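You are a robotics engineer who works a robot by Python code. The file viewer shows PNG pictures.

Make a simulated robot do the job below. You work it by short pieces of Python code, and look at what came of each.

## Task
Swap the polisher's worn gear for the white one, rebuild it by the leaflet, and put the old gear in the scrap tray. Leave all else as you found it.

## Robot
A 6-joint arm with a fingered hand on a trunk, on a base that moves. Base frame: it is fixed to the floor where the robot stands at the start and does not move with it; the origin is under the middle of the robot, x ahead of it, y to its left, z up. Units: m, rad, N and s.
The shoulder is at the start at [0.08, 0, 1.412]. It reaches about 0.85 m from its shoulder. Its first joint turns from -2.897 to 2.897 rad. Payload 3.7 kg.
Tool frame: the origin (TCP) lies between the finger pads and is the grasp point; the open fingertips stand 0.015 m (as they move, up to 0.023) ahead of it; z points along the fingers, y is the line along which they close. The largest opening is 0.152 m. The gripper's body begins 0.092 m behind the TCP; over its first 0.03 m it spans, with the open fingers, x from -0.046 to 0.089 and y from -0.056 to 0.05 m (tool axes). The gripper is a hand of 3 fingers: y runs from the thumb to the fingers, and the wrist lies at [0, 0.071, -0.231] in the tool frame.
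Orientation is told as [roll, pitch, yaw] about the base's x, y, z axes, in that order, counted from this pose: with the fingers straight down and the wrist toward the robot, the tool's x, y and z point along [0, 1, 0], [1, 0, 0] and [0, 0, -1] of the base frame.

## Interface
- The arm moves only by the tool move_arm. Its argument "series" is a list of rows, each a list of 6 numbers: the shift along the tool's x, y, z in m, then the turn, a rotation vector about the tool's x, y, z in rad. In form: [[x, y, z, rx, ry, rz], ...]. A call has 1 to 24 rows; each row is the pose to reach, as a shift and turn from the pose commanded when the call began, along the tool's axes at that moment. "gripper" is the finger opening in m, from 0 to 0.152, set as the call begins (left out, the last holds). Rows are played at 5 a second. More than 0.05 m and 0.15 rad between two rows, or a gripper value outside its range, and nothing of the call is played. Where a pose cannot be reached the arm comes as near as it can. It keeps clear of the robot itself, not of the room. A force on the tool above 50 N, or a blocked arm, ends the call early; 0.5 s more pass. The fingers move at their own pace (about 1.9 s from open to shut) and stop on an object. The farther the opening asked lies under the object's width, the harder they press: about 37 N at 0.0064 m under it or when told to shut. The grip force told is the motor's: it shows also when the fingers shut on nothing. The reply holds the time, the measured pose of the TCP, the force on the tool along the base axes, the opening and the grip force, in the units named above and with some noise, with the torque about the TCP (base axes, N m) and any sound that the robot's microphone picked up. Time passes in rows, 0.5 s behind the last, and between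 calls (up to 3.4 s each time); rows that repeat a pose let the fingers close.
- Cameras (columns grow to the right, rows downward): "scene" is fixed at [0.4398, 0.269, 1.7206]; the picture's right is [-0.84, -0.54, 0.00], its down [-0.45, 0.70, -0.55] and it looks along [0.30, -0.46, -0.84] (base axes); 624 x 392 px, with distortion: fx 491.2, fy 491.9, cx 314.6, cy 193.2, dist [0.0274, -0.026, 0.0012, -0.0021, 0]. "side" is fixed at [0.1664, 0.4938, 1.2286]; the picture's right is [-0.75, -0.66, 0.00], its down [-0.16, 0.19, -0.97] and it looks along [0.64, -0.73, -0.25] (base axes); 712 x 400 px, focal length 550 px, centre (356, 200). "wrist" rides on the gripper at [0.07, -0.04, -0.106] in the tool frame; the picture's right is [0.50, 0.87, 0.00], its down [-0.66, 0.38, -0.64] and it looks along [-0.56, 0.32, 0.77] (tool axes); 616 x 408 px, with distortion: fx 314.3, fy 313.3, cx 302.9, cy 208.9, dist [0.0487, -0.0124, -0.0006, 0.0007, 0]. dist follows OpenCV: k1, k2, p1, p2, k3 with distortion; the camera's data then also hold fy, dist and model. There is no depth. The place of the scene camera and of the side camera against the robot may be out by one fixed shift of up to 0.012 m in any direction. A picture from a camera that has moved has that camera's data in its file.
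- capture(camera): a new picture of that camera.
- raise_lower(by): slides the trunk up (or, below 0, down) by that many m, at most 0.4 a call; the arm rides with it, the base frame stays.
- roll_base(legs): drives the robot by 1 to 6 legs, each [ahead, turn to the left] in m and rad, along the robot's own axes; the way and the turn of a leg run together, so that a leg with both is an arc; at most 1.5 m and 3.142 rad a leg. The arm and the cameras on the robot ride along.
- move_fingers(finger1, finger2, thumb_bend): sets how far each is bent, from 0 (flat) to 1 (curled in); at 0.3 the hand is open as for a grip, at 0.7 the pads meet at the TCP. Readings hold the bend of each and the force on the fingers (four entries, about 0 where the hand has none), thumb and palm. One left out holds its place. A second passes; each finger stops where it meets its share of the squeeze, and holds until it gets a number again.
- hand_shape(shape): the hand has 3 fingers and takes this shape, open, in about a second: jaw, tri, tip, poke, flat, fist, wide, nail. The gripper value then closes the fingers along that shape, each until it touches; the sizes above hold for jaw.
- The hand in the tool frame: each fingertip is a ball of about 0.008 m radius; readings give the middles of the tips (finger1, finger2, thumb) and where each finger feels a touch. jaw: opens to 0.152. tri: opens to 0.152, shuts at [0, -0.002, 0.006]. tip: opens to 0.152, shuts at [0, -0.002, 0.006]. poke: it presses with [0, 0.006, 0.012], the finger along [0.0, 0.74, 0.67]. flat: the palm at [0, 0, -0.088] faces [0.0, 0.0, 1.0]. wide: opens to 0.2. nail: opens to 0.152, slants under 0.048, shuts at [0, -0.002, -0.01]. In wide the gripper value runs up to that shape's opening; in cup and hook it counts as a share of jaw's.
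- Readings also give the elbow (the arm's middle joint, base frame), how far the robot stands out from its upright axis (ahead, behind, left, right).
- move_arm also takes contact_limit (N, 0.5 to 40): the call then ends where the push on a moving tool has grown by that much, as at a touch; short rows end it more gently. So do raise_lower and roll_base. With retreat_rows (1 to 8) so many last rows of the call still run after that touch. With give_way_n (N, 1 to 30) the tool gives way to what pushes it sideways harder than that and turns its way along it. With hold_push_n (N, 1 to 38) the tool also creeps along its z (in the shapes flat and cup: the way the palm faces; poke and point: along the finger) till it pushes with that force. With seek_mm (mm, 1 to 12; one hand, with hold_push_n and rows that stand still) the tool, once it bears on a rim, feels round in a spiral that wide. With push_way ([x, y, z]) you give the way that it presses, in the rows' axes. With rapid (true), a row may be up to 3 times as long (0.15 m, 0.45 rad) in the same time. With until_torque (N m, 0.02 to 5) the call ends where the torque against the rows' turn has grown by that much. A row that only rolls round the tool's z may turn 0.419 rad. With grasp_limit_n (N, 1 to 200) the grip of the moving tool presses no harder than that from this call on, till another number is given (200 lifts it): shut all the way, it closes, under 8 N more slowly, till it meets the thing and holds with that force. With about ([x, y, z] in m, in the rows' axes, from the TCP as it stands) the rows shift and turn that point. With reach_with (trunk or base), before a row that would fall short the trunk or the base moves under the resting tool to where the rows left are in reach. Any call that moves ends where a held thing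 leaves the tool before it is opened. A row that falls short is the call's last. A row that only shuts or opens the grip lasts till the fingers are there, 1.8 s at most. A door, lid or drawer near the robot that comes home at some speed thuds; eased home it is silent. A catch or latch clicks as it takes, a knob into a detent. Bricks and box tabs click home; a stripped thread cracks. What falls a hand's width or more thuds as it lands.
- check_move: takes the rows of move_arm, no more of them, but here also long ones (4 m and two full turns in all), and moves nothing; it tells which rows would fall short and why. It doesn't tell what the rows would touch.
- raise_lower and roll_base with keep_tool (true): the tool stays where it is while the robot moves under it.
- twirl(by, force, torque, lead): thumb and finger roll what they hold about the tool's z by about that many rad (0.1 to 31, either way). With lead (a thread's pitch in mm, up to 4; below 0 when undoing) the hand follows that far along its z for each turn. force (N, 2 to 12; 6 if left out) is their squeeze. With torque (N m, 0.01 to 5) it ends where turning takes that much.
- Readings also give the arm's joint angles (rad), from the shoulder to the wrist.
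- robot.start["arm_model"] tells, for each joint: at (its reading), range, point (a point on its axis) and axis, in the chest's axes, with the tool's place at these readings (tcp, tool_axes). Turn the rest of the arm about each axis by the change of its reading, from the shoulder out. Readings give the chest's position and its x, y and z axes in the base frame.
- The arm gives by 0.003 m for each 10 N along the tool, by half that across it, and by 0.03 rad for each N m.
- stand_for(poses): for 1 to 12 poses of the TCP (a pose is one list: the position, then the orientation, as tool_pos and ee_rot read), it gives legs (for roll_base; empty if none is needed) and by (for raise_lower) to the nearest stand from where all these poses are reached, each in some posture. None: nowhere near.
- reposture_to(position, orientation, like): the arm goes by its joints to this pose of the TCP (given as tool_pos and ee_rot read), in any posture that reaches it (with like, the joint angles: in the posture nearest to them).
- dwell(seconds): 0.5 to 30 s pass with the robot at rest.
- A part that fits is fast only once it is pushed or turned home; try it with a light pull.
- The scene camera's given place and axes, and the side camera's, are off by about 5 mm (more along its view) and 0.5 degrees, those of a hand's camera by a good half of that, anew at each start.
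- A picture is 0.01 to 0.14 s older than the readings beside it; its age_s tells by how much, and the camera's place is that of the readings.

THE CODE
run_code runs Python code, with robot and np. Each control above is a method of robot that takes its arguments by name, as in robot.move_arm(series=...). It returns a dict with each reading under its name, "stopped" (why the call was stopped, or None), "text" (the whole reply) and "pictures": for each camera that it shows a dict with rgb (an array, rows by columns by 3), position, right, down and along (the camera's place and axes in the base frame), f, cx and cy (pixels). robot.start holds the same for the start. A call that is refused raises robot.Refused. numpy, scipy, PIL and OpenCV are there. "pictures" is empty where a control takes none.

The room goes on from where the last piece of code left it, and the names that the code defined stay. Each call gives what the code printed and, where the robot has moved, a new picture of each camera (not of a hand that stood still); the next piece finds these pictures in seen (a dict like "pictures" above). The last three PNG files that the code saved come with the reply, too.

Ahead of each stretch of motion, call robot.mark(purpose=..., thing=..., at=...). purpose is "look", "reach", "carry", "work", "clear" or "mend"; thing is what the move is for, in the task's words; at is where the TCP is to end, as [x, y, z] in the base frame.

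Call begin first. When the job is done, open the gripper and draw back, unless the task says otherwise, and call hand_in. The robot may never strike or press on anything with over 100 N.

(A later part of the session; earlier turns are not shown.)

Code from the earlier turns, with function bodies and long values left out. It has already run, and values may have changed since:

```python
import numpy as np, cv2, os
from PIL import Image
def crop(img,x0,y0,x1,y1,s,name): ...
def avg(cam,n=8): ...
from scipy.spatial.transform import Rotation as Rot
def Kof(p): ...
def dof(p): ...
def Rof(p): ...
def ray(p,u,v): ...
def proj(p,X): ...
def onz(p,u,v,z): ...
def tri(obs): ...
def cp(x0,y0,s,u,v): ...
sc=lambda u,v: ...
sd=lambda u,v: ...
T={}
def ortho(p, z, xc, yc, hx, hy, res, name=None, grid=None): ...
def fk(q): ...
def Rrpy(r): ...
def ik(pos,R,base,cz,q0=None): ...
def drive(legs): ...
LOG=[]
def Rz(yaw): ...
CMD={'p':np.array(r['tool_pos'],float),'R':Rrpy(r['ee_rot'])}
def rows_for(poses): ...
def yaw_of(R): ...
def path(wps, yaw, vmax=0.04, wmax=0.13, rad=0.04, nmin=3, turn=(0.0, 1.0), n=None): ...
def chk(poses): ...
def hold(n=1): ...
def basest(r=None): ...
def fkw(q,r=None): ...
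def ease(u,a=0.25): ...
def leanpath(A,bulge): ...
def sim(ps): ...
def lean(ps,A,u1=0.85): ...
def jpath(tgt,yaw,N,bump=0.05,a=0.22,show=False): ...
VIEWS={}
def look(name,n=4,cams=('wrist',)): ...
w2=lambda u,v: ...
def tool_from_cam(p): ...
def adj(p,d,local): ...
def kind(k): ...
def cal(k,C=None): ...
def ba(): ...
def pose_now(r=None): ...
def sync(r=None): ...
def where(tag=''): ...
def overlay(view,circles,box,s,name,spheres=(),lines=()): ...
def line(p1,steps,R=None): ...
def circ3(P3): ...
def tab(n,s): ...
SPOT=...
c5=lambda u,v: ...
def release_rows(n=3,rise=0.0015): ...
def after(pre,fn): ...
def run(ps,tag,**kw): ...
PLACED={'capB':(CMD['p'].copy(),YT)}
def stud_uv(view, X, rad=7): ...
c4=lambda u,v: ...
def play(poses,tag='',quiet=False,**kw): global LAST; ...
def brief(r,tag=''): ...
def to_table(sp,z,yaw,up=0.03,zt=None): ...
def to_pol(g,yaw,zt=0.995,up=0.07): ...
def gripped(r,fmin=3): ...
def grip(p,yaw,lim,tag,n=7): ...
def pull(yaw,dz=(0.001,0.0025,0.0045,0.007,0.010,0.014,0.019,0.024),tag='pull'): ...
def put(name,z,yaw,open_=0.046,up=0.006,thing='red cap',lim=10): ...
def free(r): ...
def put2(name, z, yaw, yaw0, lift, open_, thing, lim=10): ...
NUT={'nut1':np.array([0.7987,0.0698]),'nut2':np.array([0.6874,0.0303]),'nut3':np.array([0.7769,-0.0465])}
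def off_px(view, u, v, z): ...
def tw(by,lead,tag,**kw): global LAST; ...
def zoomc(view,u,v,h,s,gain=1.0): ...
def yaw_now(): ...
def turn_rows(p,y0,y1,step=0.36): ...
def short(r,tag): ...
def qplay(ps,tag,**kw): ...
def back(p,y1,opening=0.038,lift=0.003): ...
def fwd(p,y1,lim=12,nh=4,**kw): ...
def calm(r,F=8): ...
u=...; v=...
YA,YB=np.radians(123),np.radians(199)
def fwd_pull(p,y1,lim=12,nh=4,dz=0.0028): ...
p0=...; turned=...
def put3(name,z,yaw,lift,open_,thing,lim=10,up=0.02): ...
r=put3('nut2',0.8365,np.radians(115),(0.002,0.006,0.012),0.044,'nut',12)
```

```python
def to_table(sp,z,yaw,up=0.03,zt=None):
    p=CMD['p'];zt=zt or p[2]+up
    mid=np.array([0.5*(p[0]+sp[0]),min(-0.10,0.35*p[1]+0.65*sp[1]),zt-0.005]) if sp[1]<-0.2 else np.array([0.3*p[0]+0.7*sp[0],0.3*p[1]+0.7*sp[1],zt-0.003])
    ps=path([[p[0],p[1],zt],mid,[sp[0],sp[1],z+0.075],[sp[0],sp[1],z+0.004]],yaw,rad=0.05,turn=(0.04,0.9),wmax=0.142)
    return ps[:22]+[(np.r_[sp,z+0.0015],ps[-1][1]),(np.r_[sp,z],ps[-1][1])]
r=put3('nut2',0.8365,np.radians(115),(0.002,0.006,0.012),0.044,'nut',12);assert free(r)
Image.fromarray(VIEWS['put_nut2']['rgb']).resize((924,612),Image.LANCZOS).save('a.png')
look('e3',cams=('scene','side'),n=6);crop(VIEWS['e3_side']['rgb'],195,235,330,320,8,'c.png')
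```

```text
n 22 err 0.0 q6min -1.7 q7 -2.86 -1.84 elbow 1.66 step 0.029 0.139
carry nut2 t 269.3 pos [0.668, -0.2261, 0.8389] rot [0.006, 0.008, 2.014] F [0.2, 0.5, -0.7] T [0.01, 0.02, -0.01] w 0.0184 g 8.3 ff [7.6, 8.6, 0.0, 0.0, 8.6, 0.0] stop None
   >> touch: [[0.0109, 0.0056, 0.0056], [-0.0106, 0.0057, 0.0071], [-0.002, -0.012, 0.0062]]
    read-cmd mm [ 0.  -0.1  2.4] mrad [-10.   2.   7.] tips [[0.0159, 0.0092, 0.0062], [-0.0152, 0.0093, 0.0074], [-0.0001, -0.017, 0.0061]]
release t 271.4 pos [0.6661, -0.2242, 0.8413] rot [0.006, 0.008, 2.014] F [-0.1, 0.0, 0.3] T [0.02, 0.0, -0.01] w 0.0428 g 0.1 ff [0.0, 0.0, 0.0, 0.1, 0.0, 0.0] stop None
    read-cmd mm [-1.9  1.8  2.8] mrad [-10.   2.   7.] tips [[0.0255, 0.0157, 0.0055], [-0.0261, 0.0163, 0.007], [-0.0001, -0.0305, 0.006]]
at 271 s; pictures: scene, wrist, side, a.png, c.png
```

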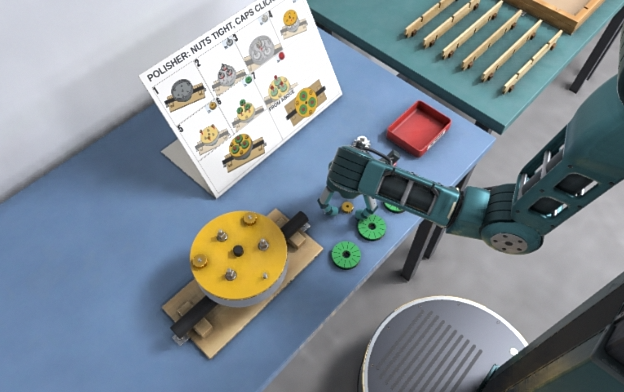

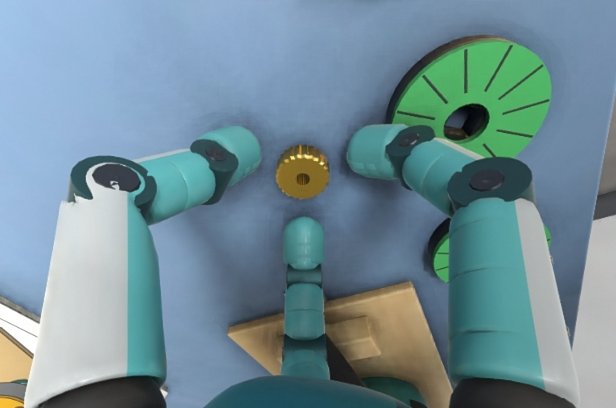

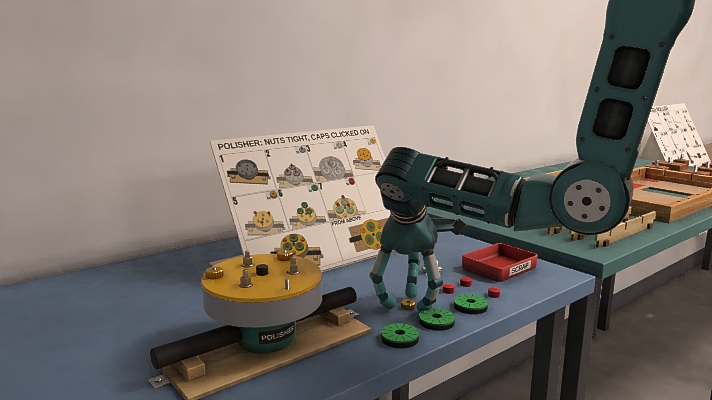

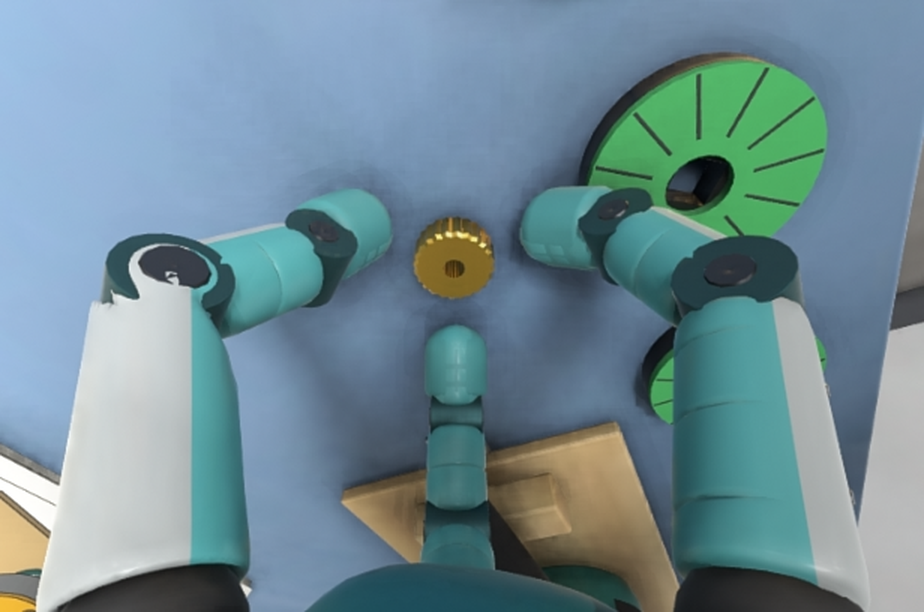

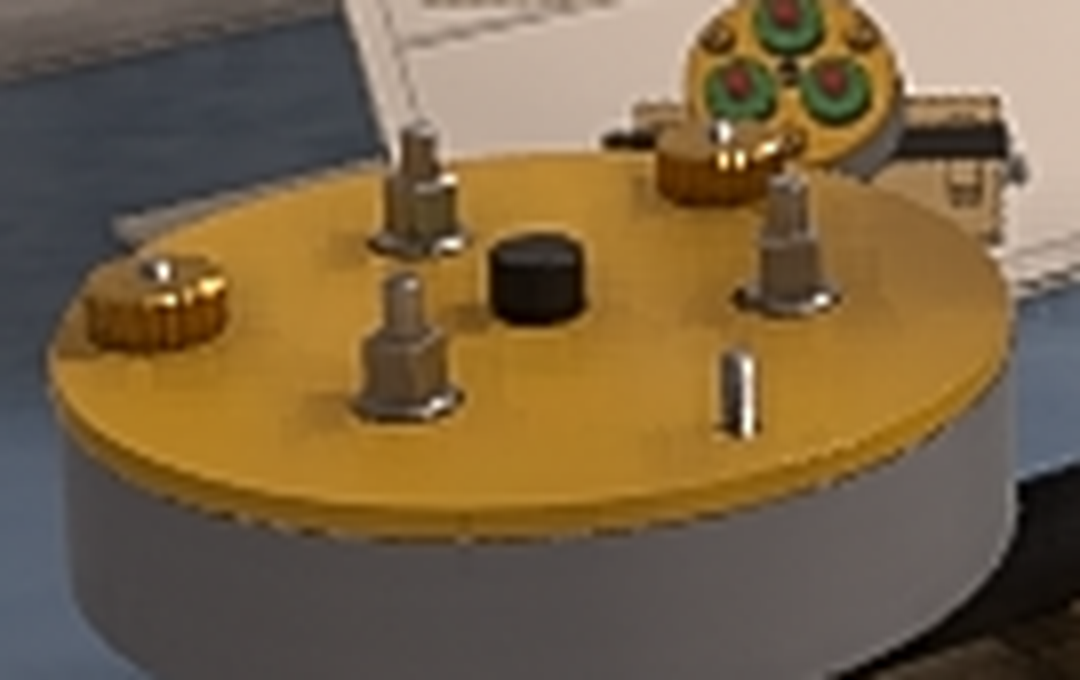

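```python
MARK=[i for i,l in enumerate(LOG) if l[0]=='hard grip'][0]
def recal(i0,apply=True):
    L=[l for l in LOG[i0:] if len(l)==5 and np.linalg.norm(l[1]['contact_force'])<2.0]
    rv=np.array([Rot.from_matrix(Rrpy(l[1]['ee_rot'])@l[3].T).as_rotvec() for l in L]);Re=Rot.from_rotvec(rv.mean(0)).as_matrix()
    tt=np.array([l[4]-Re@l[2] for l in L]);t=tt.mean(0)
    print(len(L),'rot mrad',(rv.mean(0)*1000).round(1),'sd',(rv.std(0)*1000).round(1),'shift here mm',((Re@CMD['p']+t-CMD['p'])*1000).round(1),'sd',(tt.std(0)*1000).round(1))
    if apply: CMD['p']=Re@CMD['p']+t;CMD['R']=Re@CMD['R']
    return len(LOG)
i1=[i for i,l in enumerate(LOG) if l[0]=='release'][1]
L=[l for l in LOG[i1:MARK] if len(l)==5 and np.linalg.norm(l[1]['contact_force'])<2.0]
print('before twirl: mean read-cmd',(np.mean([l[4]-l[2] for l in L],0)*1000).round(1),(np.std([l[4]-l[2] for l in L],0)*1000).round(1),(np.mean([Rot.from_matrix(Rrpy(l[1]['ee_rot'])@l[3].T).as_rotvec() for l in L],0)*1000).round(1))
L=[l for l in LOG[MARK:] if l[0]=='fwd' and gripped(l[1]) and circ3(l[1]['fingertips'])[1]>0.015]
print('nut2 axis from the grips',np.mean([l[4]+Rrpy(l[1]['ee_rot'])@np.r_[circ3(l[1]['fingertips'])[0],0.006] for l in L],0))
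MARK=recal(MARK)
```

```text
before twirl: mean read-cmd [-0.1 -0.4 -0.8] [0.8 0.8 0.8] [-1.1 -2.1  0.5]
nut2 axis from the grips [0.6871 0.0315 0.9454]
20 rot mrad [-10.9   2.8   4.4] sd [2.1 3.  3.1] shift here mm [-0.4  0.7  2.2] sd [0.7 0.6 0.6]
at 271 s; pictures: none, as the robot has not moved
```

```python
def stud_off(view,name,z=0.9458):
    u,v=stud_uv(view,T[name],4);X,o=off_px(view,u,v+0.7,z);print(name,'px',round(u,1),round(v,1),'at',X,'off mm',(o*1000).round(1));return X,o
for vw in ('s0','s2','s5','n2_4'): stud_off(vw,'nut2')
g=np.r_[NUT['nut3']+[0,0.0005],0.9545];YA,YB=np.radians(106),np.radians(188)
robot.mark(purpose='reach',thing='nut',at=[g[0],g[1],0.9508])
p=CMD['p']
ps=path([p+[0,0,0.08],[0.745,-0.10,0.975],[g[0],g[1],0.975],g],YA,rad=0.05)
r=run(ps,'to nut3',gripper=0.038)
W=look('n3_0');stud_off('n3_0','nut3');crop(W['rgb'],200,90,420,310,4,'a.png')
```

```text
nut2 px 303.2 179.9 at [0.6874 0.031  0.9458] off mm [-0.5 -1.6  0. ]
nut2 px 305.0 183.1 at [0.6879 0.0307 0.9458] off mm [-0.1  1.1  0. ]
nut2 px 303.9 180.7 at [0.6871 0.0323 0.9458] off mm [-0.2 -0.2  0. ]
nut2 px 303.1 184.8 at [0.6863 0.0286 0.9458] off mm [-0.8 -2.3  0. ]
n 11 err 0.0 q6min -1.99 q7 -1.97 -1.56 elbow 1.22 step 0.038 0.02
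to nut3 t 274.1 pos [0.7763, -0.0481, 0.9519] rot [0.002, 0.002, 1.849] F [-0.2, 0.5, 0.3] T [-0.03, -0.03, 0.02] w 0.0393 g 0.0 ff [0.0, 0.2, 0.0, 0.1, 0.1, 0.0] stop None
    read-cmd mm [-0.6 -2.1 -2.6] mrad [-2.  1. -1.] tips [[0.0229, 0.0139, 0.0057], [-0.0239, 0.014, 0.0053], [-0.0008, -0.0281, 0.0055]]
nut3 px 307.2 185.3 at [ 0.7772 -0.0467  0.9458] off mm [-0.6  1.7  0. ]
at 274 s; pictures: scene, wrist, side, a.png
```

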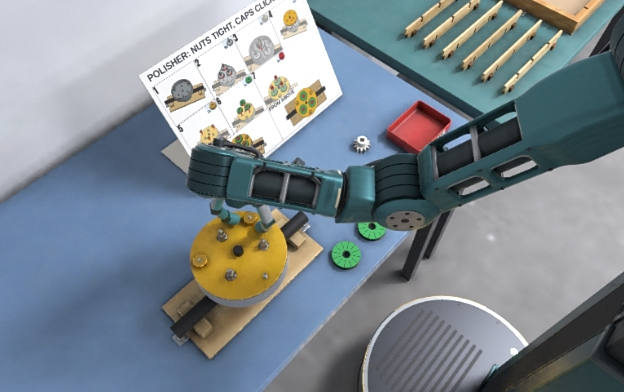

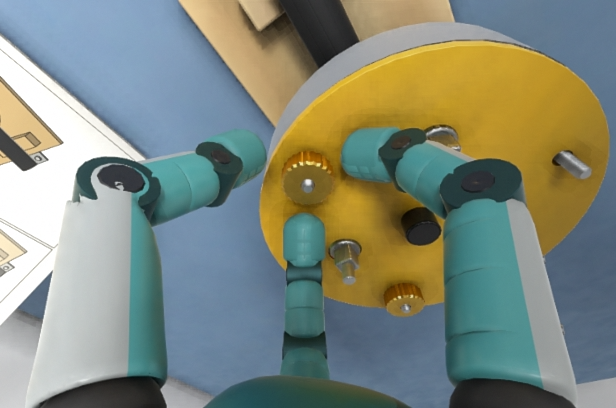

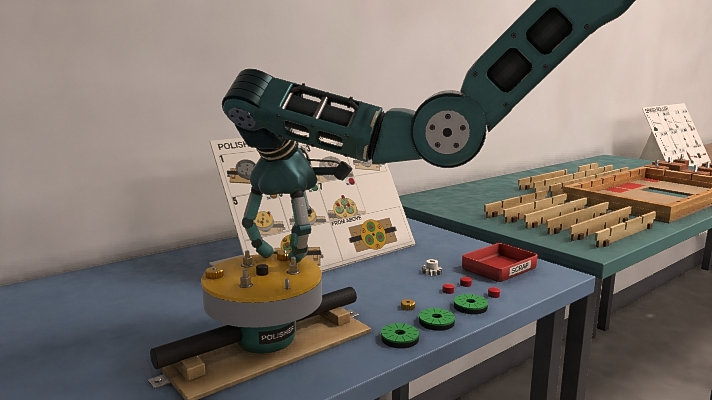

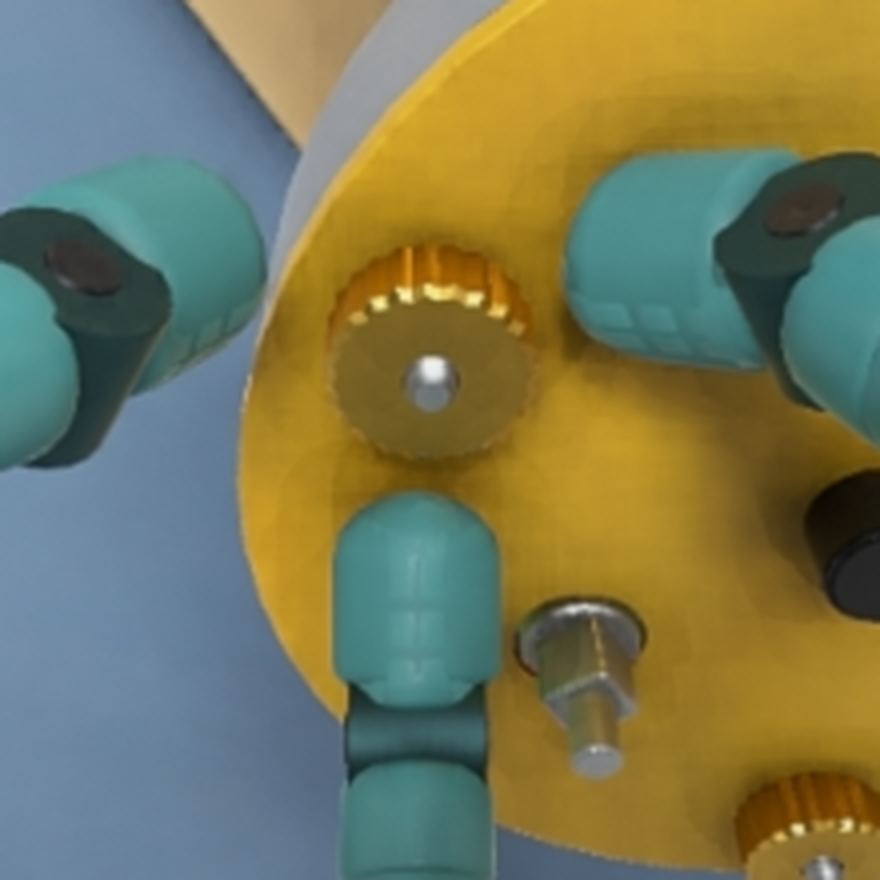

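```python
p0=np.array([0.7767,-0.0452,0.9524])
robot.mark(purpose='work',thing='nut',at=p0.tolist())
r=qplay([(p0,Rz(YA))]*6+[(p0,Rz(YA+d)) for d in (0.02,0.05)],'grip',gripper=0.0,grasp_limit_n=30);print(r.get('touch'))
assert calm(r,12) and gripped(r,10)
look('n3_1')
r=qplay([(p0,Rz(YA+d)) for d in (0.11,0.18)],'turn')
look('n3_2')
Image.fromarray(np.hstack([zoomc(vw,304,182,34,9,1.5) for vw in ('n3_1','n3_2')])).save('a.png')
```

```text
grip      t 276.1 p [0.774, -0.0466, 0.9546] yaw 109 F [-3.5, -1.8, 7.2] Tz -0.01 w 0.0197 ff [34.5, 33.5, 17.7] c [-1.   2.8] r 13.0  
[[0.0087, 0.0062, 0.0131], [-0.012, 0.0073, 0.0122], [-0.002, -0.0111, 0.0105]]
turn      t 276.9 p [0.7741, -0.0468, 0.9547] yaw 116 F [-1.3, -0.6, 4.5] Tz -0.05 w 0.0195 ff [33.7, 31.8, 18.8] c [-1.3  2.6] r 12.8
at 277 s; pictures: scene, wrist, side, a.png
```

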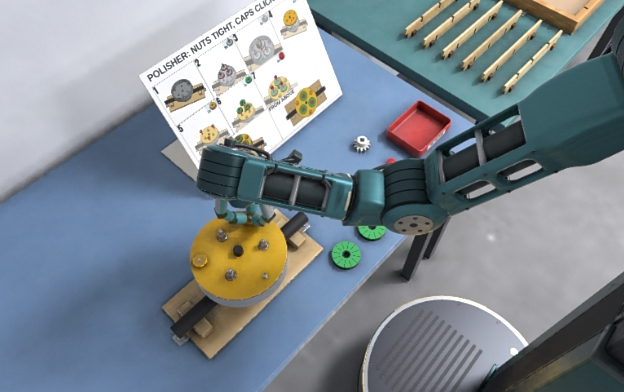

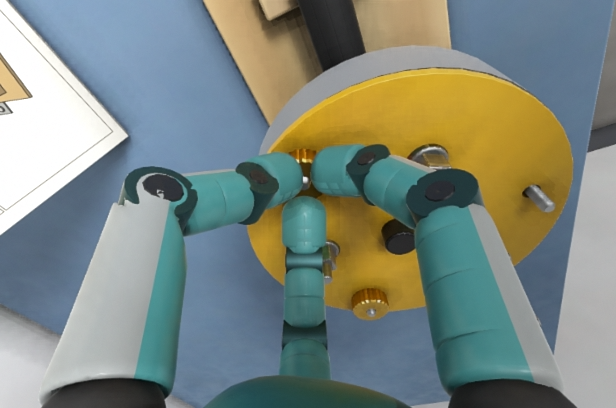

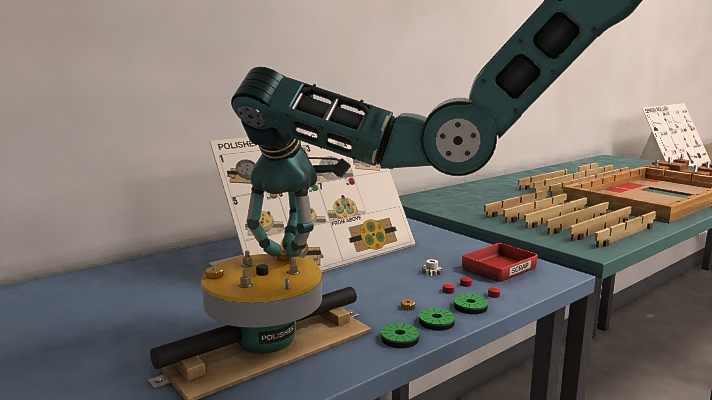

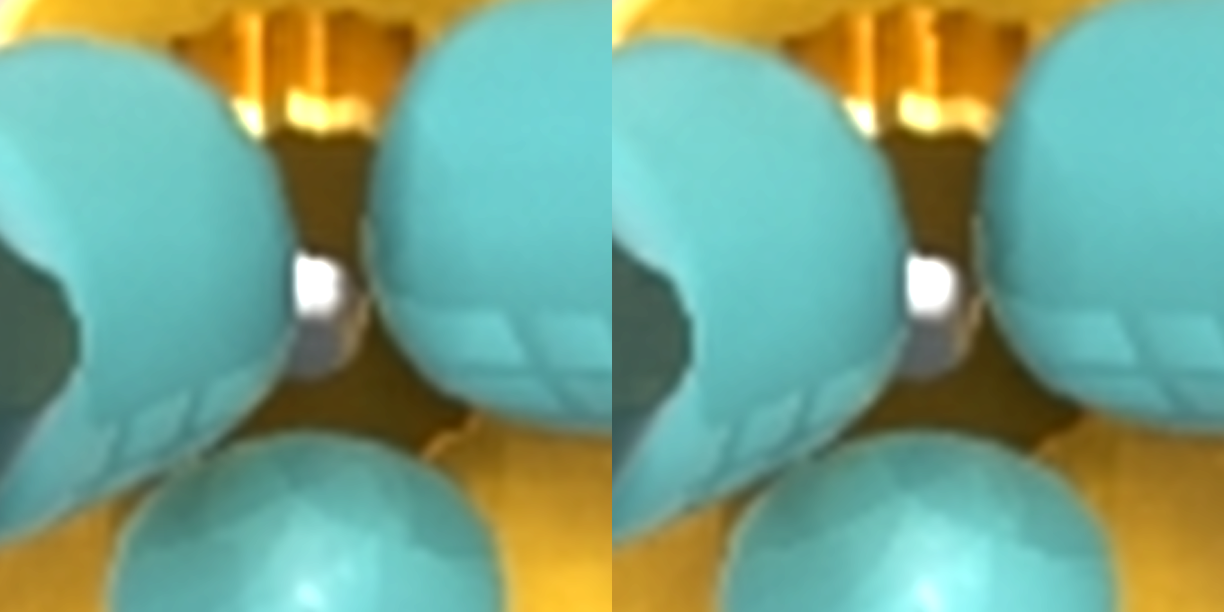

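```python
p0=np.array([0.7772,-0.0457,0.9508]);y0=yaw_now()
r=qplay([(CMD['p']+[0,0,0.001],Rz(y0))]*2+[(p0+[0,0,0.002],Rz((y0+YA)/2)),(p0,Rz(YA))],'reopen',gripper=0.036)
look('n3_3');stud_off('n3_3','nut3')
assert calm(r)
r=fwd(p0,YB,lim=20,nh=5);print(r.get('touch'))
look('n3_4')
Image.fromarray(np.hstack([zoomc(vw,304,182,34,9,1.5) for vw in ('n3_3','n3_4')])).save('a.png')
```

```text
reopen    t 279.5 p [0.7783, -0.0463, 0.9498] yaw 106 F [0.2, 0.2, 1.6] Tz 0.01 w 0.0366 ff [0.1, 1.3, 0.0] c [0.2 0.5] r 26.5  
nut3 px 305.9 186.7 at [ 0.7766 -0.0448  0.9458] off mm [-1.3  0.1  0. ]
fwd       t 282.6 p [0.7768, -0.044, 0.9512] yaw 188 F [0.4, 2.2, -0.5] Tz -0.03 w 0.0196 ff [17.5, 19.4, 18.4] c [-0.2  0.7] r 17.1  
[[0.0107, 0.0063, 0.0049], [-0.0105, 0.0059, 0.0058], [0.0004, -0.011, 0.0049]]
at 283 s; pictures: scene, wrist, side, a.png
```

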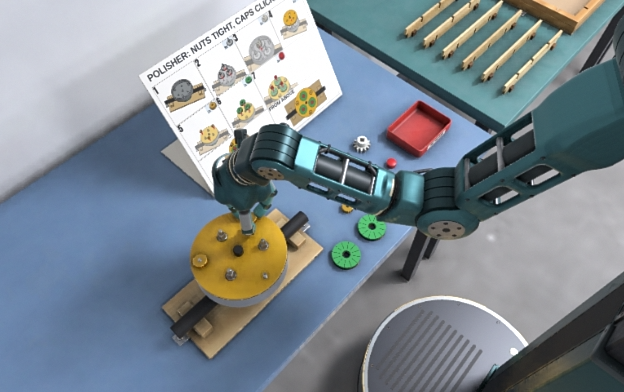

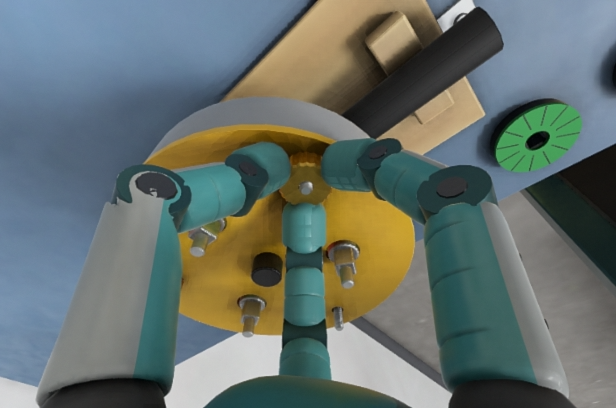

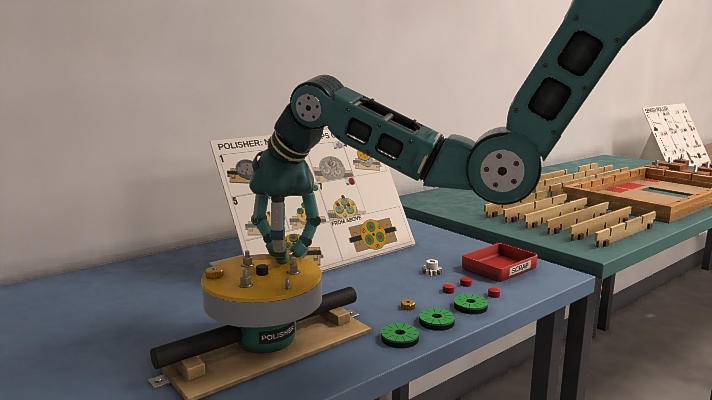

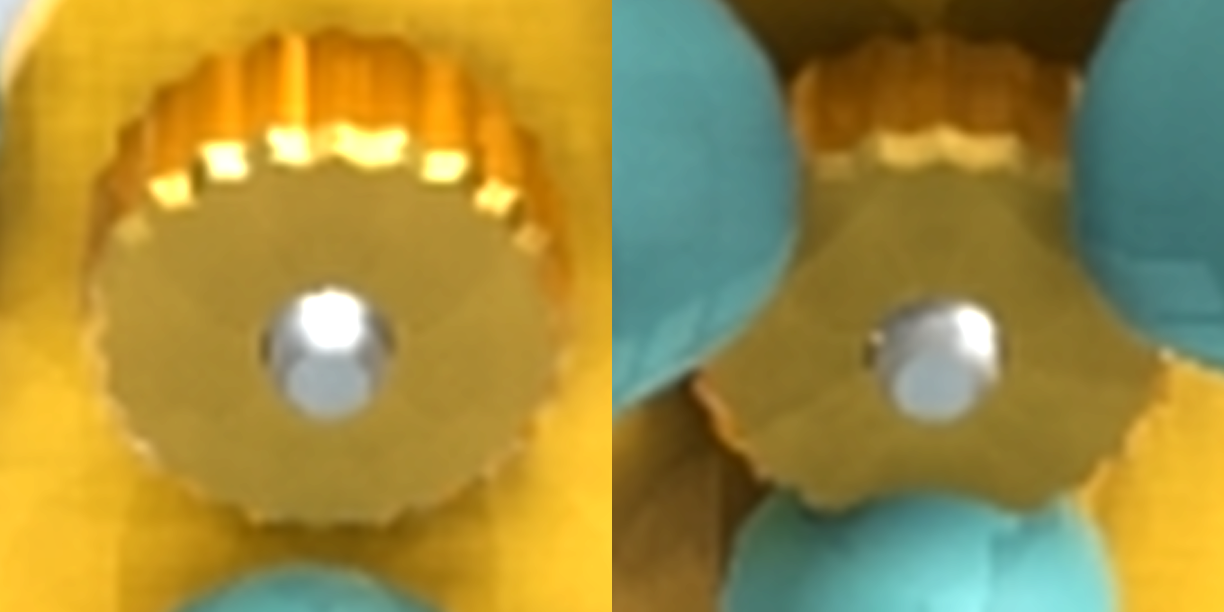

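```python
def undo(p0,YA,YB,turned,maxn=16,pull_from=880):
    p0=np.array(p0,float);step=np.degrees(YB-YA)
    for i in range(maxn):
        p=p0+[0,0,min(0.0022,turned/360*0.0008)]
        r=back(p,YA);assert calm(r) and max(r['finger forces'])<2
        turned+=step
        if turned<pull_from:
            r=fwd(p,YB);assert calm(r,9) and gripped(r,3) and circ3(r['fingertips'])[1]>0.015
        else:
            r=fwd_pull(p,YB);assert calm(r,14) and gripped(r,3) and circ3(r['fingertips'])[1]>0.015
            if r['contact_force'][2]>-1.8: print('free?',turned);return True,turned
    return False,turned
ok,turned=undo([0.7770,-0.0459,0.9509],YA,YB,92)
look('n3_5',cams=('wrist','side'))
Image.fromarray(zoomc('n3_5',304,182,34,9,1.4)).save('a.png')
```

```text
back      t 285.0 p [0.7774, -0.0466, 0.9521] yaw 106 F [-0.1, 0.3, -0.1] Tz 0.0 w 0.0382 ff [0.1, 0.1, 0.0] c [ 0.3 -0.3] r 26.5  
fwd       t 287.1 p [0.7761, -0.0453, 0.9497] yaw 188 F [-1.1, 1.4, 0.7] Tz 0.01 w 0.0207 ff [11.1, 11.1, 9.7] c [-0.6 -0.4] r 17.4  
back      t 289.6 p [0.7761, -0.0456, 0.9541] yaw 106 F [-0.8, 0.4, -0.7] Tz -0.02 w 0.0383 ff [0.1, 0.0, 0.0] c [-1.2  0.4] r 26.9  
fwd       t 291.6 p [0.7781, -0.045, 0.9508] yaw 188 F [1.4, 2.2, 0.3] Tz -0.04 w 0.0193 ff [11.2, 11.7, 10.0] c [-1.2  0.2] r 17.1  
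back      t 294.1 p [0.7767, -0.0462, 0.9545] yaw 106 F [-0.4, 0.9, 0.0] Tz -0.03 w 0.0397 ff [0.0, 0.1, 0.1] c [-0.3  0.7] r 27.3  
fwd       t 296.1 p [0.7786, -0.0438, 0.9504] yaw 188 F [1.5, 0.6, 0.8] Tz 0.0 w 0.0187 ff [11.1, 10.2, 11.7] c [-0.4  1. ] r 17.1  
back      t 298.6 p [0.7767, -0.0463, 0.9535] yaw 106 F [-0.4, -0.4, 0.2] Tz -0.02 w 0.0384 ff [0.0, 0.0, 0.0] c [-1.1 -0.5] r 27.5  
fwd       t 300.8 p [0.7784, -0.0472, 0.9501] yaw 188 F [0.6, 0.3, 0.4] Tz 0.0 w 0.0202 ff [10.8, 10.2, 8.8] c [-1.9  1.5] r 17.6  
back      t 303.3 p [0.7783, -0.0454, 0.9543] yaw 106 F [0.4, -0.2, 0.0] Tz -0.04 w 0.0383 ff [0.1, 0.0, 0.0] c [-0.5 -0.8] r 27.4  
fwd       t 305.6 p [0.7777, -0.0452, 0.9506] yaw 188 F [0.1, 2.3, -0.2] Tz -0.03 w 0.0196 ff [11.6, 11.0, 10.3] c [-0.2  0.4] r 17.6  
back      t 308.2 p [0.7773, -0.0459, 0.9544] yaw 106 F [-0.7, 0.7, 0.1] Tz 0.03 w 0.0371 ff [0.0, 0.0, 0.0] c [-0.4  0.8] r 27.9  
fwd       t 310.3 p [0.779, -0.0463, 0.951] yaw 188 F [1.1, 2.0, -0.5] Tz -0.03 w 0.02 ff [10.1, 11.1, 10.2] c [-0.7  1. ] r 18.0  
back      t 312.9 p [0.7776, -0.0468, 0.9546] yaw 106 F [0.8, 0.3, 0.4] Tz -0.02 w 0.0371 ff [0.1, 0.0, 0.0] c [-0.2 -0.1] r 26.9  
fwd       t 314.8 p [0.7783, -0.0461, 0.9505] yaw 188 F [2.4, 2.5, 0.3] Tz -0.01 w 0.0198 ff [10.1, 12.2, 9.3] c [-0.5  1.3] r 17.8  
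back      t 317.3 p [0.7766, -0.0461, 0.955] yaw 106 F [0.8, -0.3, -0.7] Tz -0.05 w 0.0366 ff [0.0, 0.0, 0.0] c [0.5 0.3] r 27.3  
fwd       t 320.2 p [0.7772, -0.0459, 0.9512] yaw 188 F [2.2, 3.1, 0.0] Tz -0.02 w 0.0192 ff [8.9, 9.4, 10.8] c [-0.9  0.5] r 17.6  
back      t 322.7 p [0.776, -0.0467, 0.954] yaw 106 F [0.1, -0.3, -0.5] Tz 0.03 w 0.0375 ff [0.0, 0.1, 0.0] c [-0.1  0.3] r 27.8  
fwd       t 324.8 p [0.7792, -0.0455, 0.9517] yaw 188 F [4.5, 2.6, -0.6] Tz -0.01 w 0.0189 ff [10.4, 11.5, 10.4] c [-1.3  2.3] r 17.5  
back      t 328.9 p [0.7762, -0.046, 0.955] yaw 106 F [0.0, 0.0, -0.1] Tz -0.01 w 0.0378 ff [0.0, 0.0, 0.1] c [0.  0.2] r 27.5  
fwd       t 331.2 p [0.7778, -0.0454, 0.9511] yaw 188 F [2.2, 2.5, -3.5] Tz -0.03 w 0.0196 ff [9.5, 10.7, 10.5] c [0.5 0.3] r 17.4  
back      t 334.5 p [0.7762, -0.0466, 0.9542] yaw 106 F [0.9, -0.1, 0.3] Tz 0.01 w 0.0399 ff [0.0, 0.0, 0.0] c [-0.4  0.1] r 27.8  
fwd       t 336.8 p [0.7761, -0.0454, 0.9529] yaw 188 F [0.6, -1.3, -5.9] Tz -0.04 w 0.018 ff [9.3, 10.4, 10.3] c [0.8 0.9] r 17.5  
back      t 340.3 p [0.7766, -0.0467, 0.9549] yaw 106 F [0.0, 0.3, -0.2] Tz 0.02 w 0.0357 ff [0.0, 0.0, 0.0] c [1.1 0.3] r 26.7  
fwd       t 342.4 p [0.7782, -0.0449, 0.9532] yaw 189 F [1.8, 1.2, -3.2] Tz -0.03 w 0.0187 ff [11.3, 11.9, 9.6] c [-0.3  1.6] r 17.2  
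back      t 345.0 p [0.7776, -0.0468, 0.956] yaw 106 F [-0.3, -1.4, 0.9] Tz 0.01 w 0.0396 ff [0.0, 0.0, 0.1] c [0.3 0.1] r 27.9  
fwd       t 347.1 p [0.7787, -0.0455, 0.9525] yaw 188 F [-0.7, 1.1, -4.4] Tz -0.02 w 0.0195 ff [11.1, 10.3, 8.6] c [-0.4  0.1] r 17.3  
back      t 350.1 p [0.7775, -0.0469, 0.955] yaw 106 F [-0.4, -0.7, 0.9] Tz 0.03 w 0.0376 ff [0.0, 0.0, 0.1] c [0.3 1.1] r 27.6  
fwd       t 352.4 p [0.7767, -0.0459, 0.9542] yaw 188 F [-0.8, 0.2, -0.3] Tz 0.0 w 0.0195 ff [7.3, 7.2, 6.8] c [-0.3 -0. ] r 17.0  
free? 1240.0
at 352 s; pictures: scene, wrist, side, a.png
```

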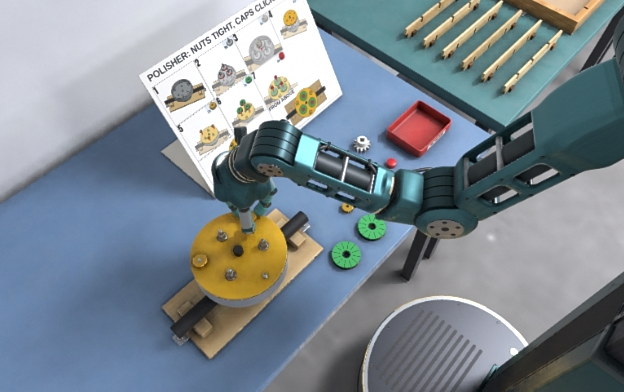

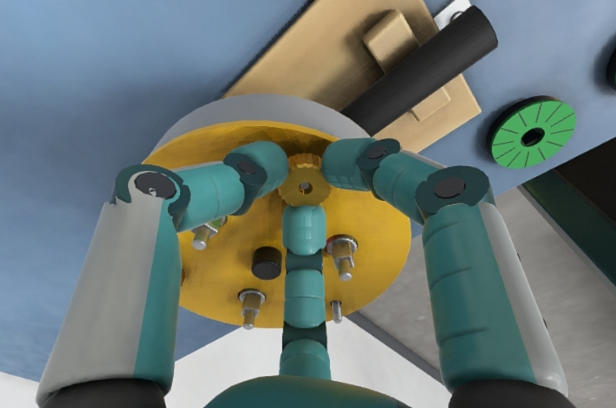

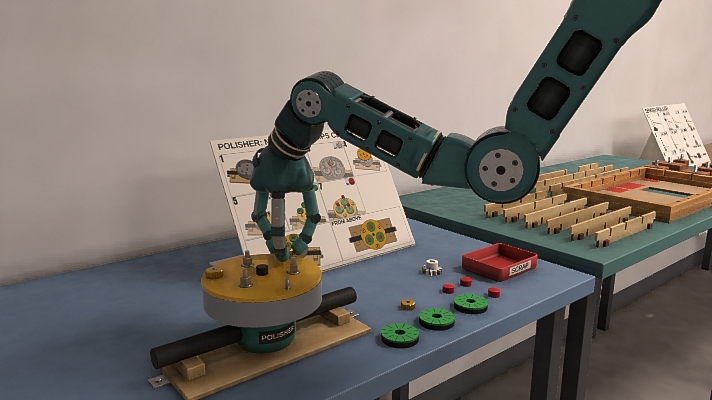

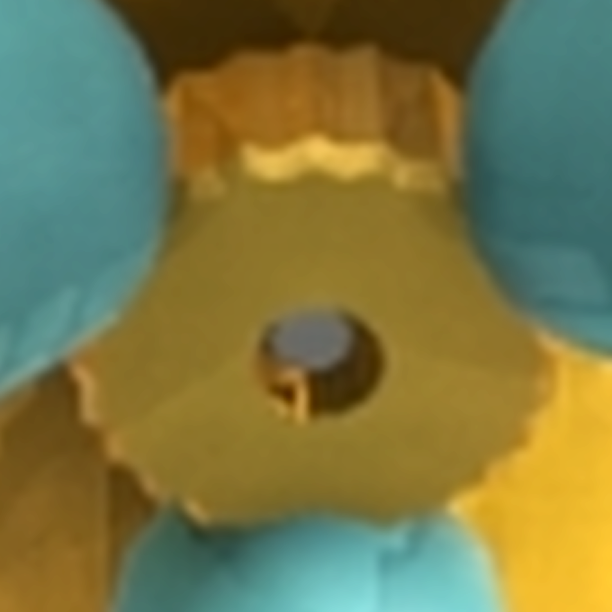

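```python
r=put3('nut3',0.836,np.radians(113),(0.002,0.006,0.012),0.043,'nut',12);assert free(r)
Image.fromarray(VIEWS['put_nut3']['rgb']).resize((924,612),Image.LANCZOS).save('a.png')
YA,YB=np.radians(130),np.radians(203)
b,cz=basest()
for yy in (YA,YB): print(ik(np.r_[NUT['nut1'],0.951],Rz(yy),b,cz))
g=np.r_[NUT['nut1']+[0,0.0005],0.9545]
robot.mark(purpose='reach',thing='nut',at=[g[0],g[1],0.9508])
r=run(to_pol(g,YA,zt=0.99),'to nut1',gripper=0.038)
W=look('n1_0');stud_off('n1_0','nut1');crop(W['rgb'],200,90,420,310,4,'b.png');print(r['joint angles'],r['chest position'])
```

```text
n 20 err 0.0 q6min -1.63 q7 -2.89 -1.94 elbow 1.65 step 0.033 0.141
carry nut3 t 356.9 pos [0.6616, -0.2782, 0.8342] rot [0.002, -0.001, 1.977] F [-0.8, 0.4, 2.1] T [0.03, 0.0, 0.03] w 0.0201 g 8.5 ff [8.8, 8.1, 0.1, 0.1, 7.1, 0.1] stop None
   >> touch: [[0.0111, 0.0057, 0.0063], [-0.0104, 0.0058, 0.0076], [0.0004, -0.011, 0.0067]]
    read-cmd mm [ 1.6 -0.2 -1.8] mrad [0. 2. 5.] tips [[0.0142, 0.0089, 0.0061], [-0.0149, 0.0087, 0.0057], [-0.0003, -0.0172, 0.0042]]
release t 358.9 pos [0.6606, -0.2788, 0.8369] rot [0.003, -0.001, 1.977] F [0.7, -0.2, -0.5] T [0.02, -0.03, 0.0] w 0.0455 g 0.2 ff [0.0, 0.1, 0.0, 0.1, 0.1, 0.1] stop None
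    read-cmd mm [ 0.6 -0.8 -1.1] mrad [-0.  3.  5.] tips [[0.0264, 0.0152, 0.0064], [-0.0274, 0.0152, 0.0065], [-0.0002, -0.0305, 0.0058]]
(array([-0.8516,  0.8443,  0.    ,  0.7445, -0.698 , -1.5787, -1.5896]), np.float64(8.703119972947032e-12))
(array([-0.7448,  0.5745,  0.    ,  1.2688, -0.1262, -1.1563, -2.9515]), np.float64(4.9814693464107237e-08))
n 18 err 0.0 q6min -1.87 q7 -2.08 -1.6 elbow 0.76 step 0.039 0.035
to nut1 t 363.5 pos [0.7983, 0.0701, 0.9557] rot [0.001, -0.001, 2.272] F [-0.3, 0.1, -0.1] T [0.01, 0.01, -0.01] w 0.0374 g 0.0 ff [0.0, 0.0, 0.1, 0.1, 0.1, 0.0] stop None
    read-cmd mm [-0.4 -0.2  1.2] mrad [0. 1. 3.] tips [[0.0227, 0.013, 0.006], [-0.0236, 0.0141, 0.0061], [-0.0005, -0.0277, 0.0059]]
nut1 px 305.9 181.4 at [0.7973 0.0699 0.9458] off mm [-1.1 -0.1  0. ]
[-0.85, 0.843, 0.0, 0.764, -0.696, -1.59, -1.606] [0.2569, -0.2067, 1.4123]
at 363 s; pictures: scene, wrist, side, a.png, b.png
```

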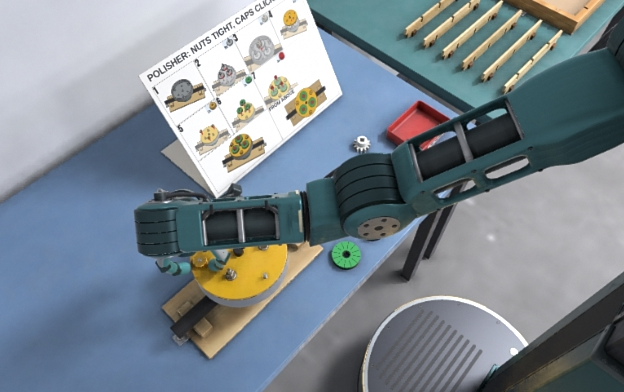

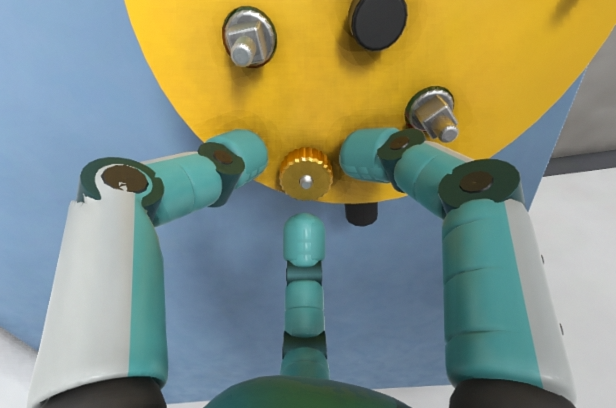

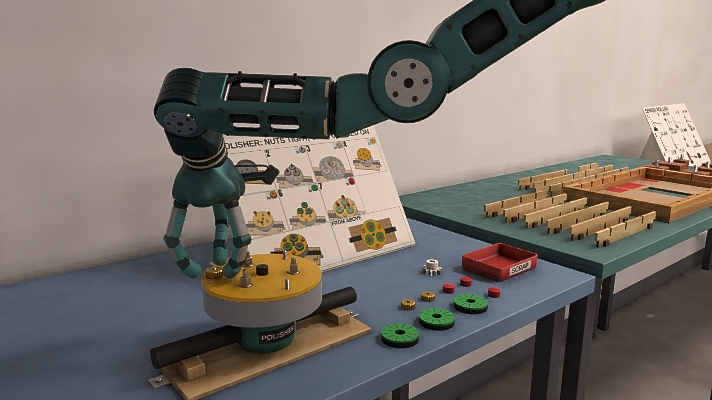

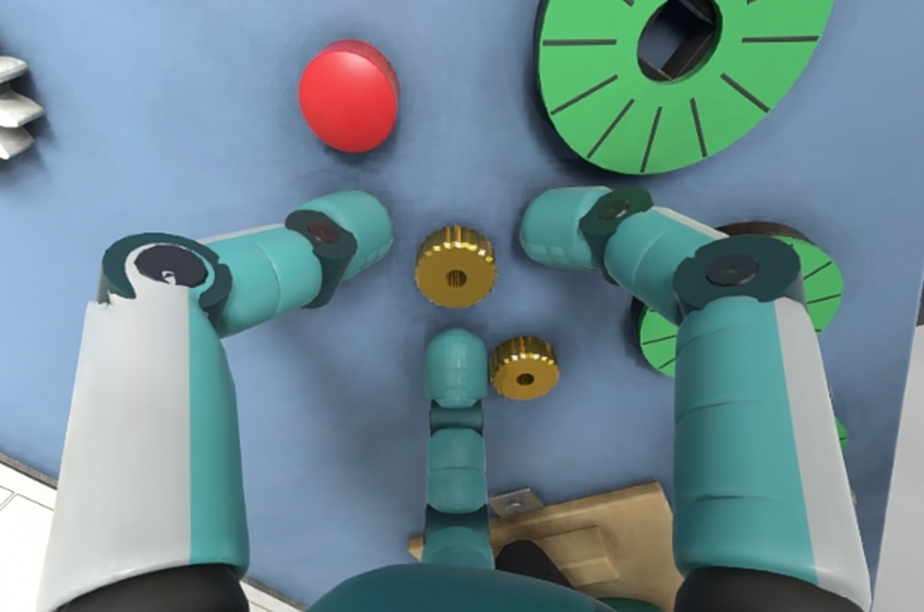

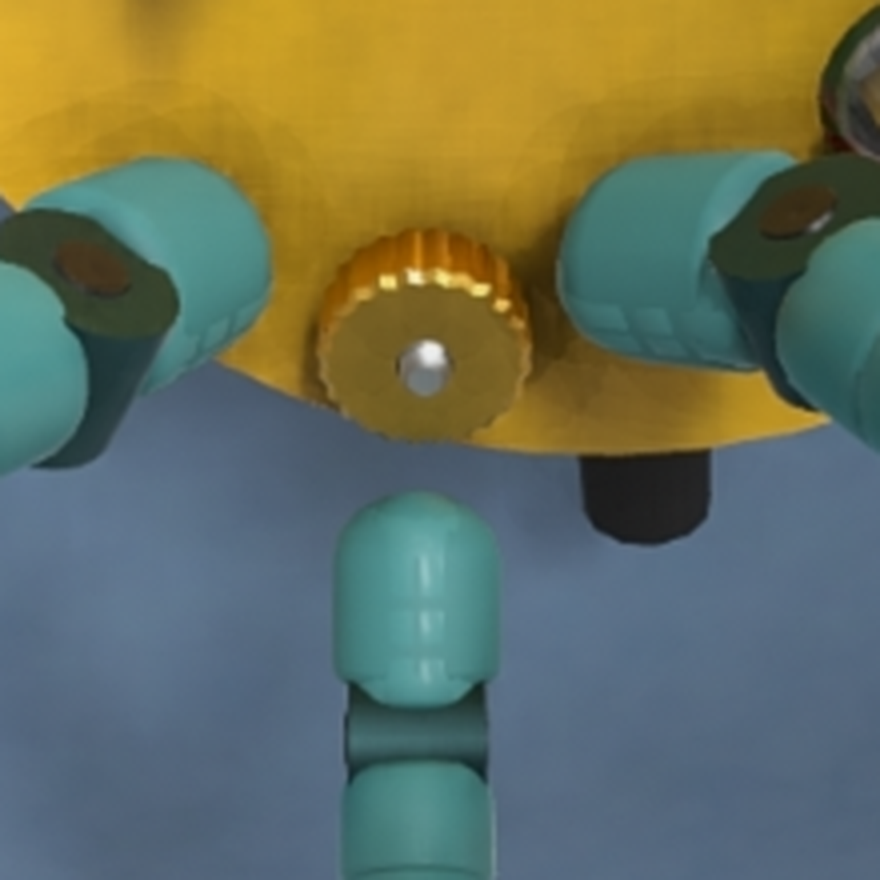

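```python
p0=np.array([0.7981,0.0702,0.9502]);YB=np.radians(202)
r=qplay([(p0+[0,0,0.002],Rz(YA)),(p0,Rz(YA))],'down');assert calm(r)
robot.mark(purpose='work',thing='nut',at=p0.tolist())
r=qplay([(p0,Rz(YA))]*5+[(p0,Rz(YA+d)) for d in (0.05,0.15)]+turn_rows(p0,YA+0.15,YB),'fwd',gripper=0.0,grasp_limit_n=20);print(r.get('touch'))
assert calm(r,9) and gripped(r,8) and circ3(r['fingertips'])[1]>0.015
ok,turned=undo(p0+[0,0,0.0003],YA,YB,72,maxn=20,pull_from=1020)
look('n1_5',cams=('wrist','side'))
Image.fromarray(zoomc('n1_5',304,182,34,9,1.4)).save('a.png')
```

```text
down      t 364.2 p [0.7977, 0.0694, 0.9502] yaw 130 F [0.0, -0.1, -0.1] Tz 0.0 w 0.0374 ff [0.4, 0.1, 0.0] c [-0.8 -0.6] r 27.1  
fwd       t 367.7 p [0.7993, 0.069, 0.9491] yaw 202 F [2.0, -0.5, 0.1] Tz -0.01 w 0.0202 ff [17.8, 17.8, 18.3] c [-1.7 -0. ] r 16.7  
[[0.01, 0.004, 0.0058], [-0.0106, 0.0074, 0.0061], [0.0008, -0.0116, 0.0048]]
back      t 370.5 p [0.7977, 0.0691, 0.953] yaw 130 F [0.7, 0.4, -0.1] Tz 0.0 w 0.0399 ff [0.0, 0.0, 0.1] c [-0.2  0.6] r 27.8  
fwd       t 372.6 p [0.799, 0.0687, 0.9507] yaw 202 F [2.7, -0.5, 0.0] Tz -0.06 w 0.0203 ff [9.5, 9.9, 11.9] c [-1.1 -0.1] r 17.7  
back      t 375.1 p [0.7983, 0.0699, 0.953] yaw 130 F [0.2, 0.1, -0.4] Tz 0.01 w 0.0393 ff [0.0, 0.0, 0.1] c [1.4 0.2] r 27.1  
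fwd       t 377.1 p [0.7984, 0.0698, 0.9515] yaw 202 F [0.5, -0.8, 0.7] Tz -0.03 w 0.0209 ff [9.8, 9.8, 10.0] c [-1.  0.] r 17.4  
back      t 379.6 p [0.7957, 0.0686, 0.9537] yaw 130 F [0.3, 0.1, 0.1] Tz -0.01 w 0.0378 ff [0.0, 0.0, 0.0] c [-0.8 -0.5] r 26.6  
fwd       t 381.9 p [0.7989, 0.0704, 0.9511] yaw 202 F [1.8, -0.7, -0.5] Tz -0.03 w 0.019 ff [10.4, 10.7, 12.8] c [-1.5  0.2] r 17.3  
back      t 384.4 p [0.7977, 0.0703, 0.9542] yaw 130 F [0.1, 0.6, -0.4] Tz -0.02 w 0.0388 ff [0.0, 0.0, 0.0] c [-0.7  0.2] r 26.9  
fwd       t 386.4 p [0.7994, 0.0697, 0.9506] yaw 202 F [2.1, 1.2, 0.7] Tz -0.03 w 0.0204 ff [9.0, 9.5, 9.8] c [-1.3  0.5] r 17.3  
back      t 388.9 p [0.7973, 0.0684, 0.954] yaw 130 F [-0.4, 0.2, -0.5] Tz 0.04 w 0.0378 ff [0.1, 0.1, 0.0] c [-0.1  0.8] r 28.0  
fwd       t 391.2 p [0.7973, 0.0695, 0.9502] yaw 202 F [-0.2, -1.3, -0.1] Tz -0.01 w 0.0213 ff [6.8, 8.0, 7.5] c [-1.4 -0.1] r 17.5  
back      t 393.8 p [0.7973, 0.0694, 0.9551] yaw 130 F [-0.1, 0.0, 0.3] Tz 0.0 w 0.0382 ff [0.0, 0.1, 0.0] c [ 0.2 -0.6] r 26.7  
fwd       t 395.9 p [0.7972, 0.0701, 0.9518] yaw 202 F [0.0, 1.1, 0.0] Tz -0.05 w 0.0218 ff [9.6, 10.7, 9.8] c [-1.5 -0.8] r 17.2  
back      t 398.5 p [0.797, 0.0701, 0.9542] yaw 130 F [0.1, -0.7, 0.1] Tz 0.02 w 0.0392 ff [0.0, 0.1, 0.0] c [-0.5 -0. ] r 27.3  
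fwd       t 400.6 p [0.7986, 0.0693, 0.9502] yaw 202 F [-0.2, -1.1, -0.2] Tz -0.01 w 0.021 ff [10.2, 10.3, 9.9] c [-1.  -0.3] r 17.6  
back      t 403.1 p [0.7968, 0.0682, 0.9547] yaw 130 F [-0.2, 0.5, -0.1] Tz 0.02 w 0.0388 ff [0.0, 0.1, 0.1] c [-0.4 -0.2] r 27.5  
fwd       t 405.2 p [0.7991, 0.0702, 0.952] yaw 202 F [-0.3, -1.6, 0.4] Tz 0.0 w 0.0213 ff [10.0, 10.2, 10.3] c [-1.9 -0.5] r 17.6  
back      t 407.8 p [0.7971, 0.0697, 0.9549] yaw 130 F [0.0, -0.7, 0.5] Tz 0.02 w 0.0376 ff [0.0, 0.1, 0.0] c [0.6 0.2] r 27.0  
fwd       t 409.8 p [0.7994, 0.0705, 0.952] yaw 202 F [0.0, -1.0, -0.4] Tz -0.01 w 0.0203 ff [11.1, 9.6, 10.4] c [-0.  -0.2] r 17.0  
back      t 413.0 p [0.7973, 0.0708, 0.955] yaw 130 F [-1.1, 0.0, -0.2] Tz -0.01 w 0.0382 ff [0.0, 0.0, 0.0] c [0.1 0.7] r 27.1  
fwd       t 415.1 p [0.7999, 0.0702, 0.9516] yaw 202 F [-0.6, -1.8, -0.6] Tz -0.01 w 0.0198 ff [9.4, 8.3, 9.2] c [-1.1 -0.6] r 17.2  
back      t 417.9 p [0.7971, 0.0693, 0.9538] yaw 130 F [0.7, -1.0, -0.1] Tz 0.02 w 0.0362 ff [0.0, 0.0, 0.0] c [-0.1  0.1] r 27.0  
fwd       t 420.7 p [0.7983, 0.0713, 0.9525] yaw 202 F [1.5, 0.2, -1.8] Tz -0.01 w 0.0186 ff [7.9, 6.7, 9.0] c [-0.9  0.4] r 17.9  
back      t 423.8 p [0.7987, 0.07, 0.9543] yaw 130 F [-0.6, -0.3, 0.0] Tz -0.01 w 0.039 ff [0.1, 0.0, 0.0] c [0. 0.] r 27.8  
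fwd       t 425.8 p [0.7996, 0.0691, 0.9536] yaw 202 F [2.0, 0.0, -0.8] Tz -0.03 w 0.0193 ff [10.5, 10.8, 11.2] c [-0.2  0.7] r 17.7  
back      t 428.5 p [0.7978, 0.0698, 0.9549] yaw 130 F [1.1, 1.3, 0.0] Tz -0.01 w 0.0372 ff [0.0, 0.0, 0.0] c [-0.3  0.1] r 27.6  
fwd       t 430.6 p [0.7991, 0.0717, 0.9523] yaw 202 F [0.5, -1.8, 0.1] Tz -0.03 w 0.018 ff [11.8, 11.0, 11.4] c [0.1 0.4] r 17.5  
back      t 433.2 p [0.7978, 0.0698, 0.9553] yaw 130 F [-0.3, -0.2, -0.6] Tz 0.02 w 0.0368 ff [0.0, 0.2, 0.0] c [ 0.9 -0.2] r 27.2  
fwd       t 435.3 p [0.799, 0.0709, 0.9523] yaw 202 F [0.9, 0.5, -4.9] Tz -0.04 w 0.0197 ff [10.0, 10.0, 10.8] c [-0.2  0.1] r 17.0  
back      t 438.4 p [0.7981, 0.0704, 0.9561] yaw 130 F [-0.1, 1.0, 0.3] Tz -0.01 w 0.0365 ff [0.0, 0.0, 0.0] c [-0.3 -0. ] r 27.1  
fwd       t 440.6 p [0.7984, 0.0706, 0.9536] yaw 202 F [1.2, 1.4, -4.4] Tz -0.05 w 0.0163 ff [9.6, 11.4, 13.2] c [ 0.1 -0.3] r 17.8  
back      t 443.7 p [0.7965, 0.0706, 0.9548] yaw 130 F [-0.1, 0.5, -1.0] Tz 0.01 w 0.037 ff [0.1, 0.0, 0.0] c [-0.7  0.6] r 27.3  
fwd       t 445.9 p [0.7991, 0.0702, 0.953] yaw 202 F [2.0, 1.4, -4.4] Tz -0.03 w 0.018 ff [9.7, 10.1, 12.4] c [-0.4  0.3] r 17.9  
back      t 448.9 p [0.7978, 0.0688, 0.9565] yaw 130 F [0.5, -0.9, 0.0] Tz -0.01 w 0.0369 ff [0.0, 0.1, 0.1] c [-0.5  0.4] r 27.3  
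fwd       t 451.0 p [0.7988, 0.07, 0.9543] yaw 202 F [0.3, -1.7, -0.4] Tz 0.0 w 0.0182 ff [10.7, 11.3, 11.7] c [-1.1  0.2] r 17.1  
free? 1296.0
at 451 s; pictures: scene, wrist, side, a.png
```

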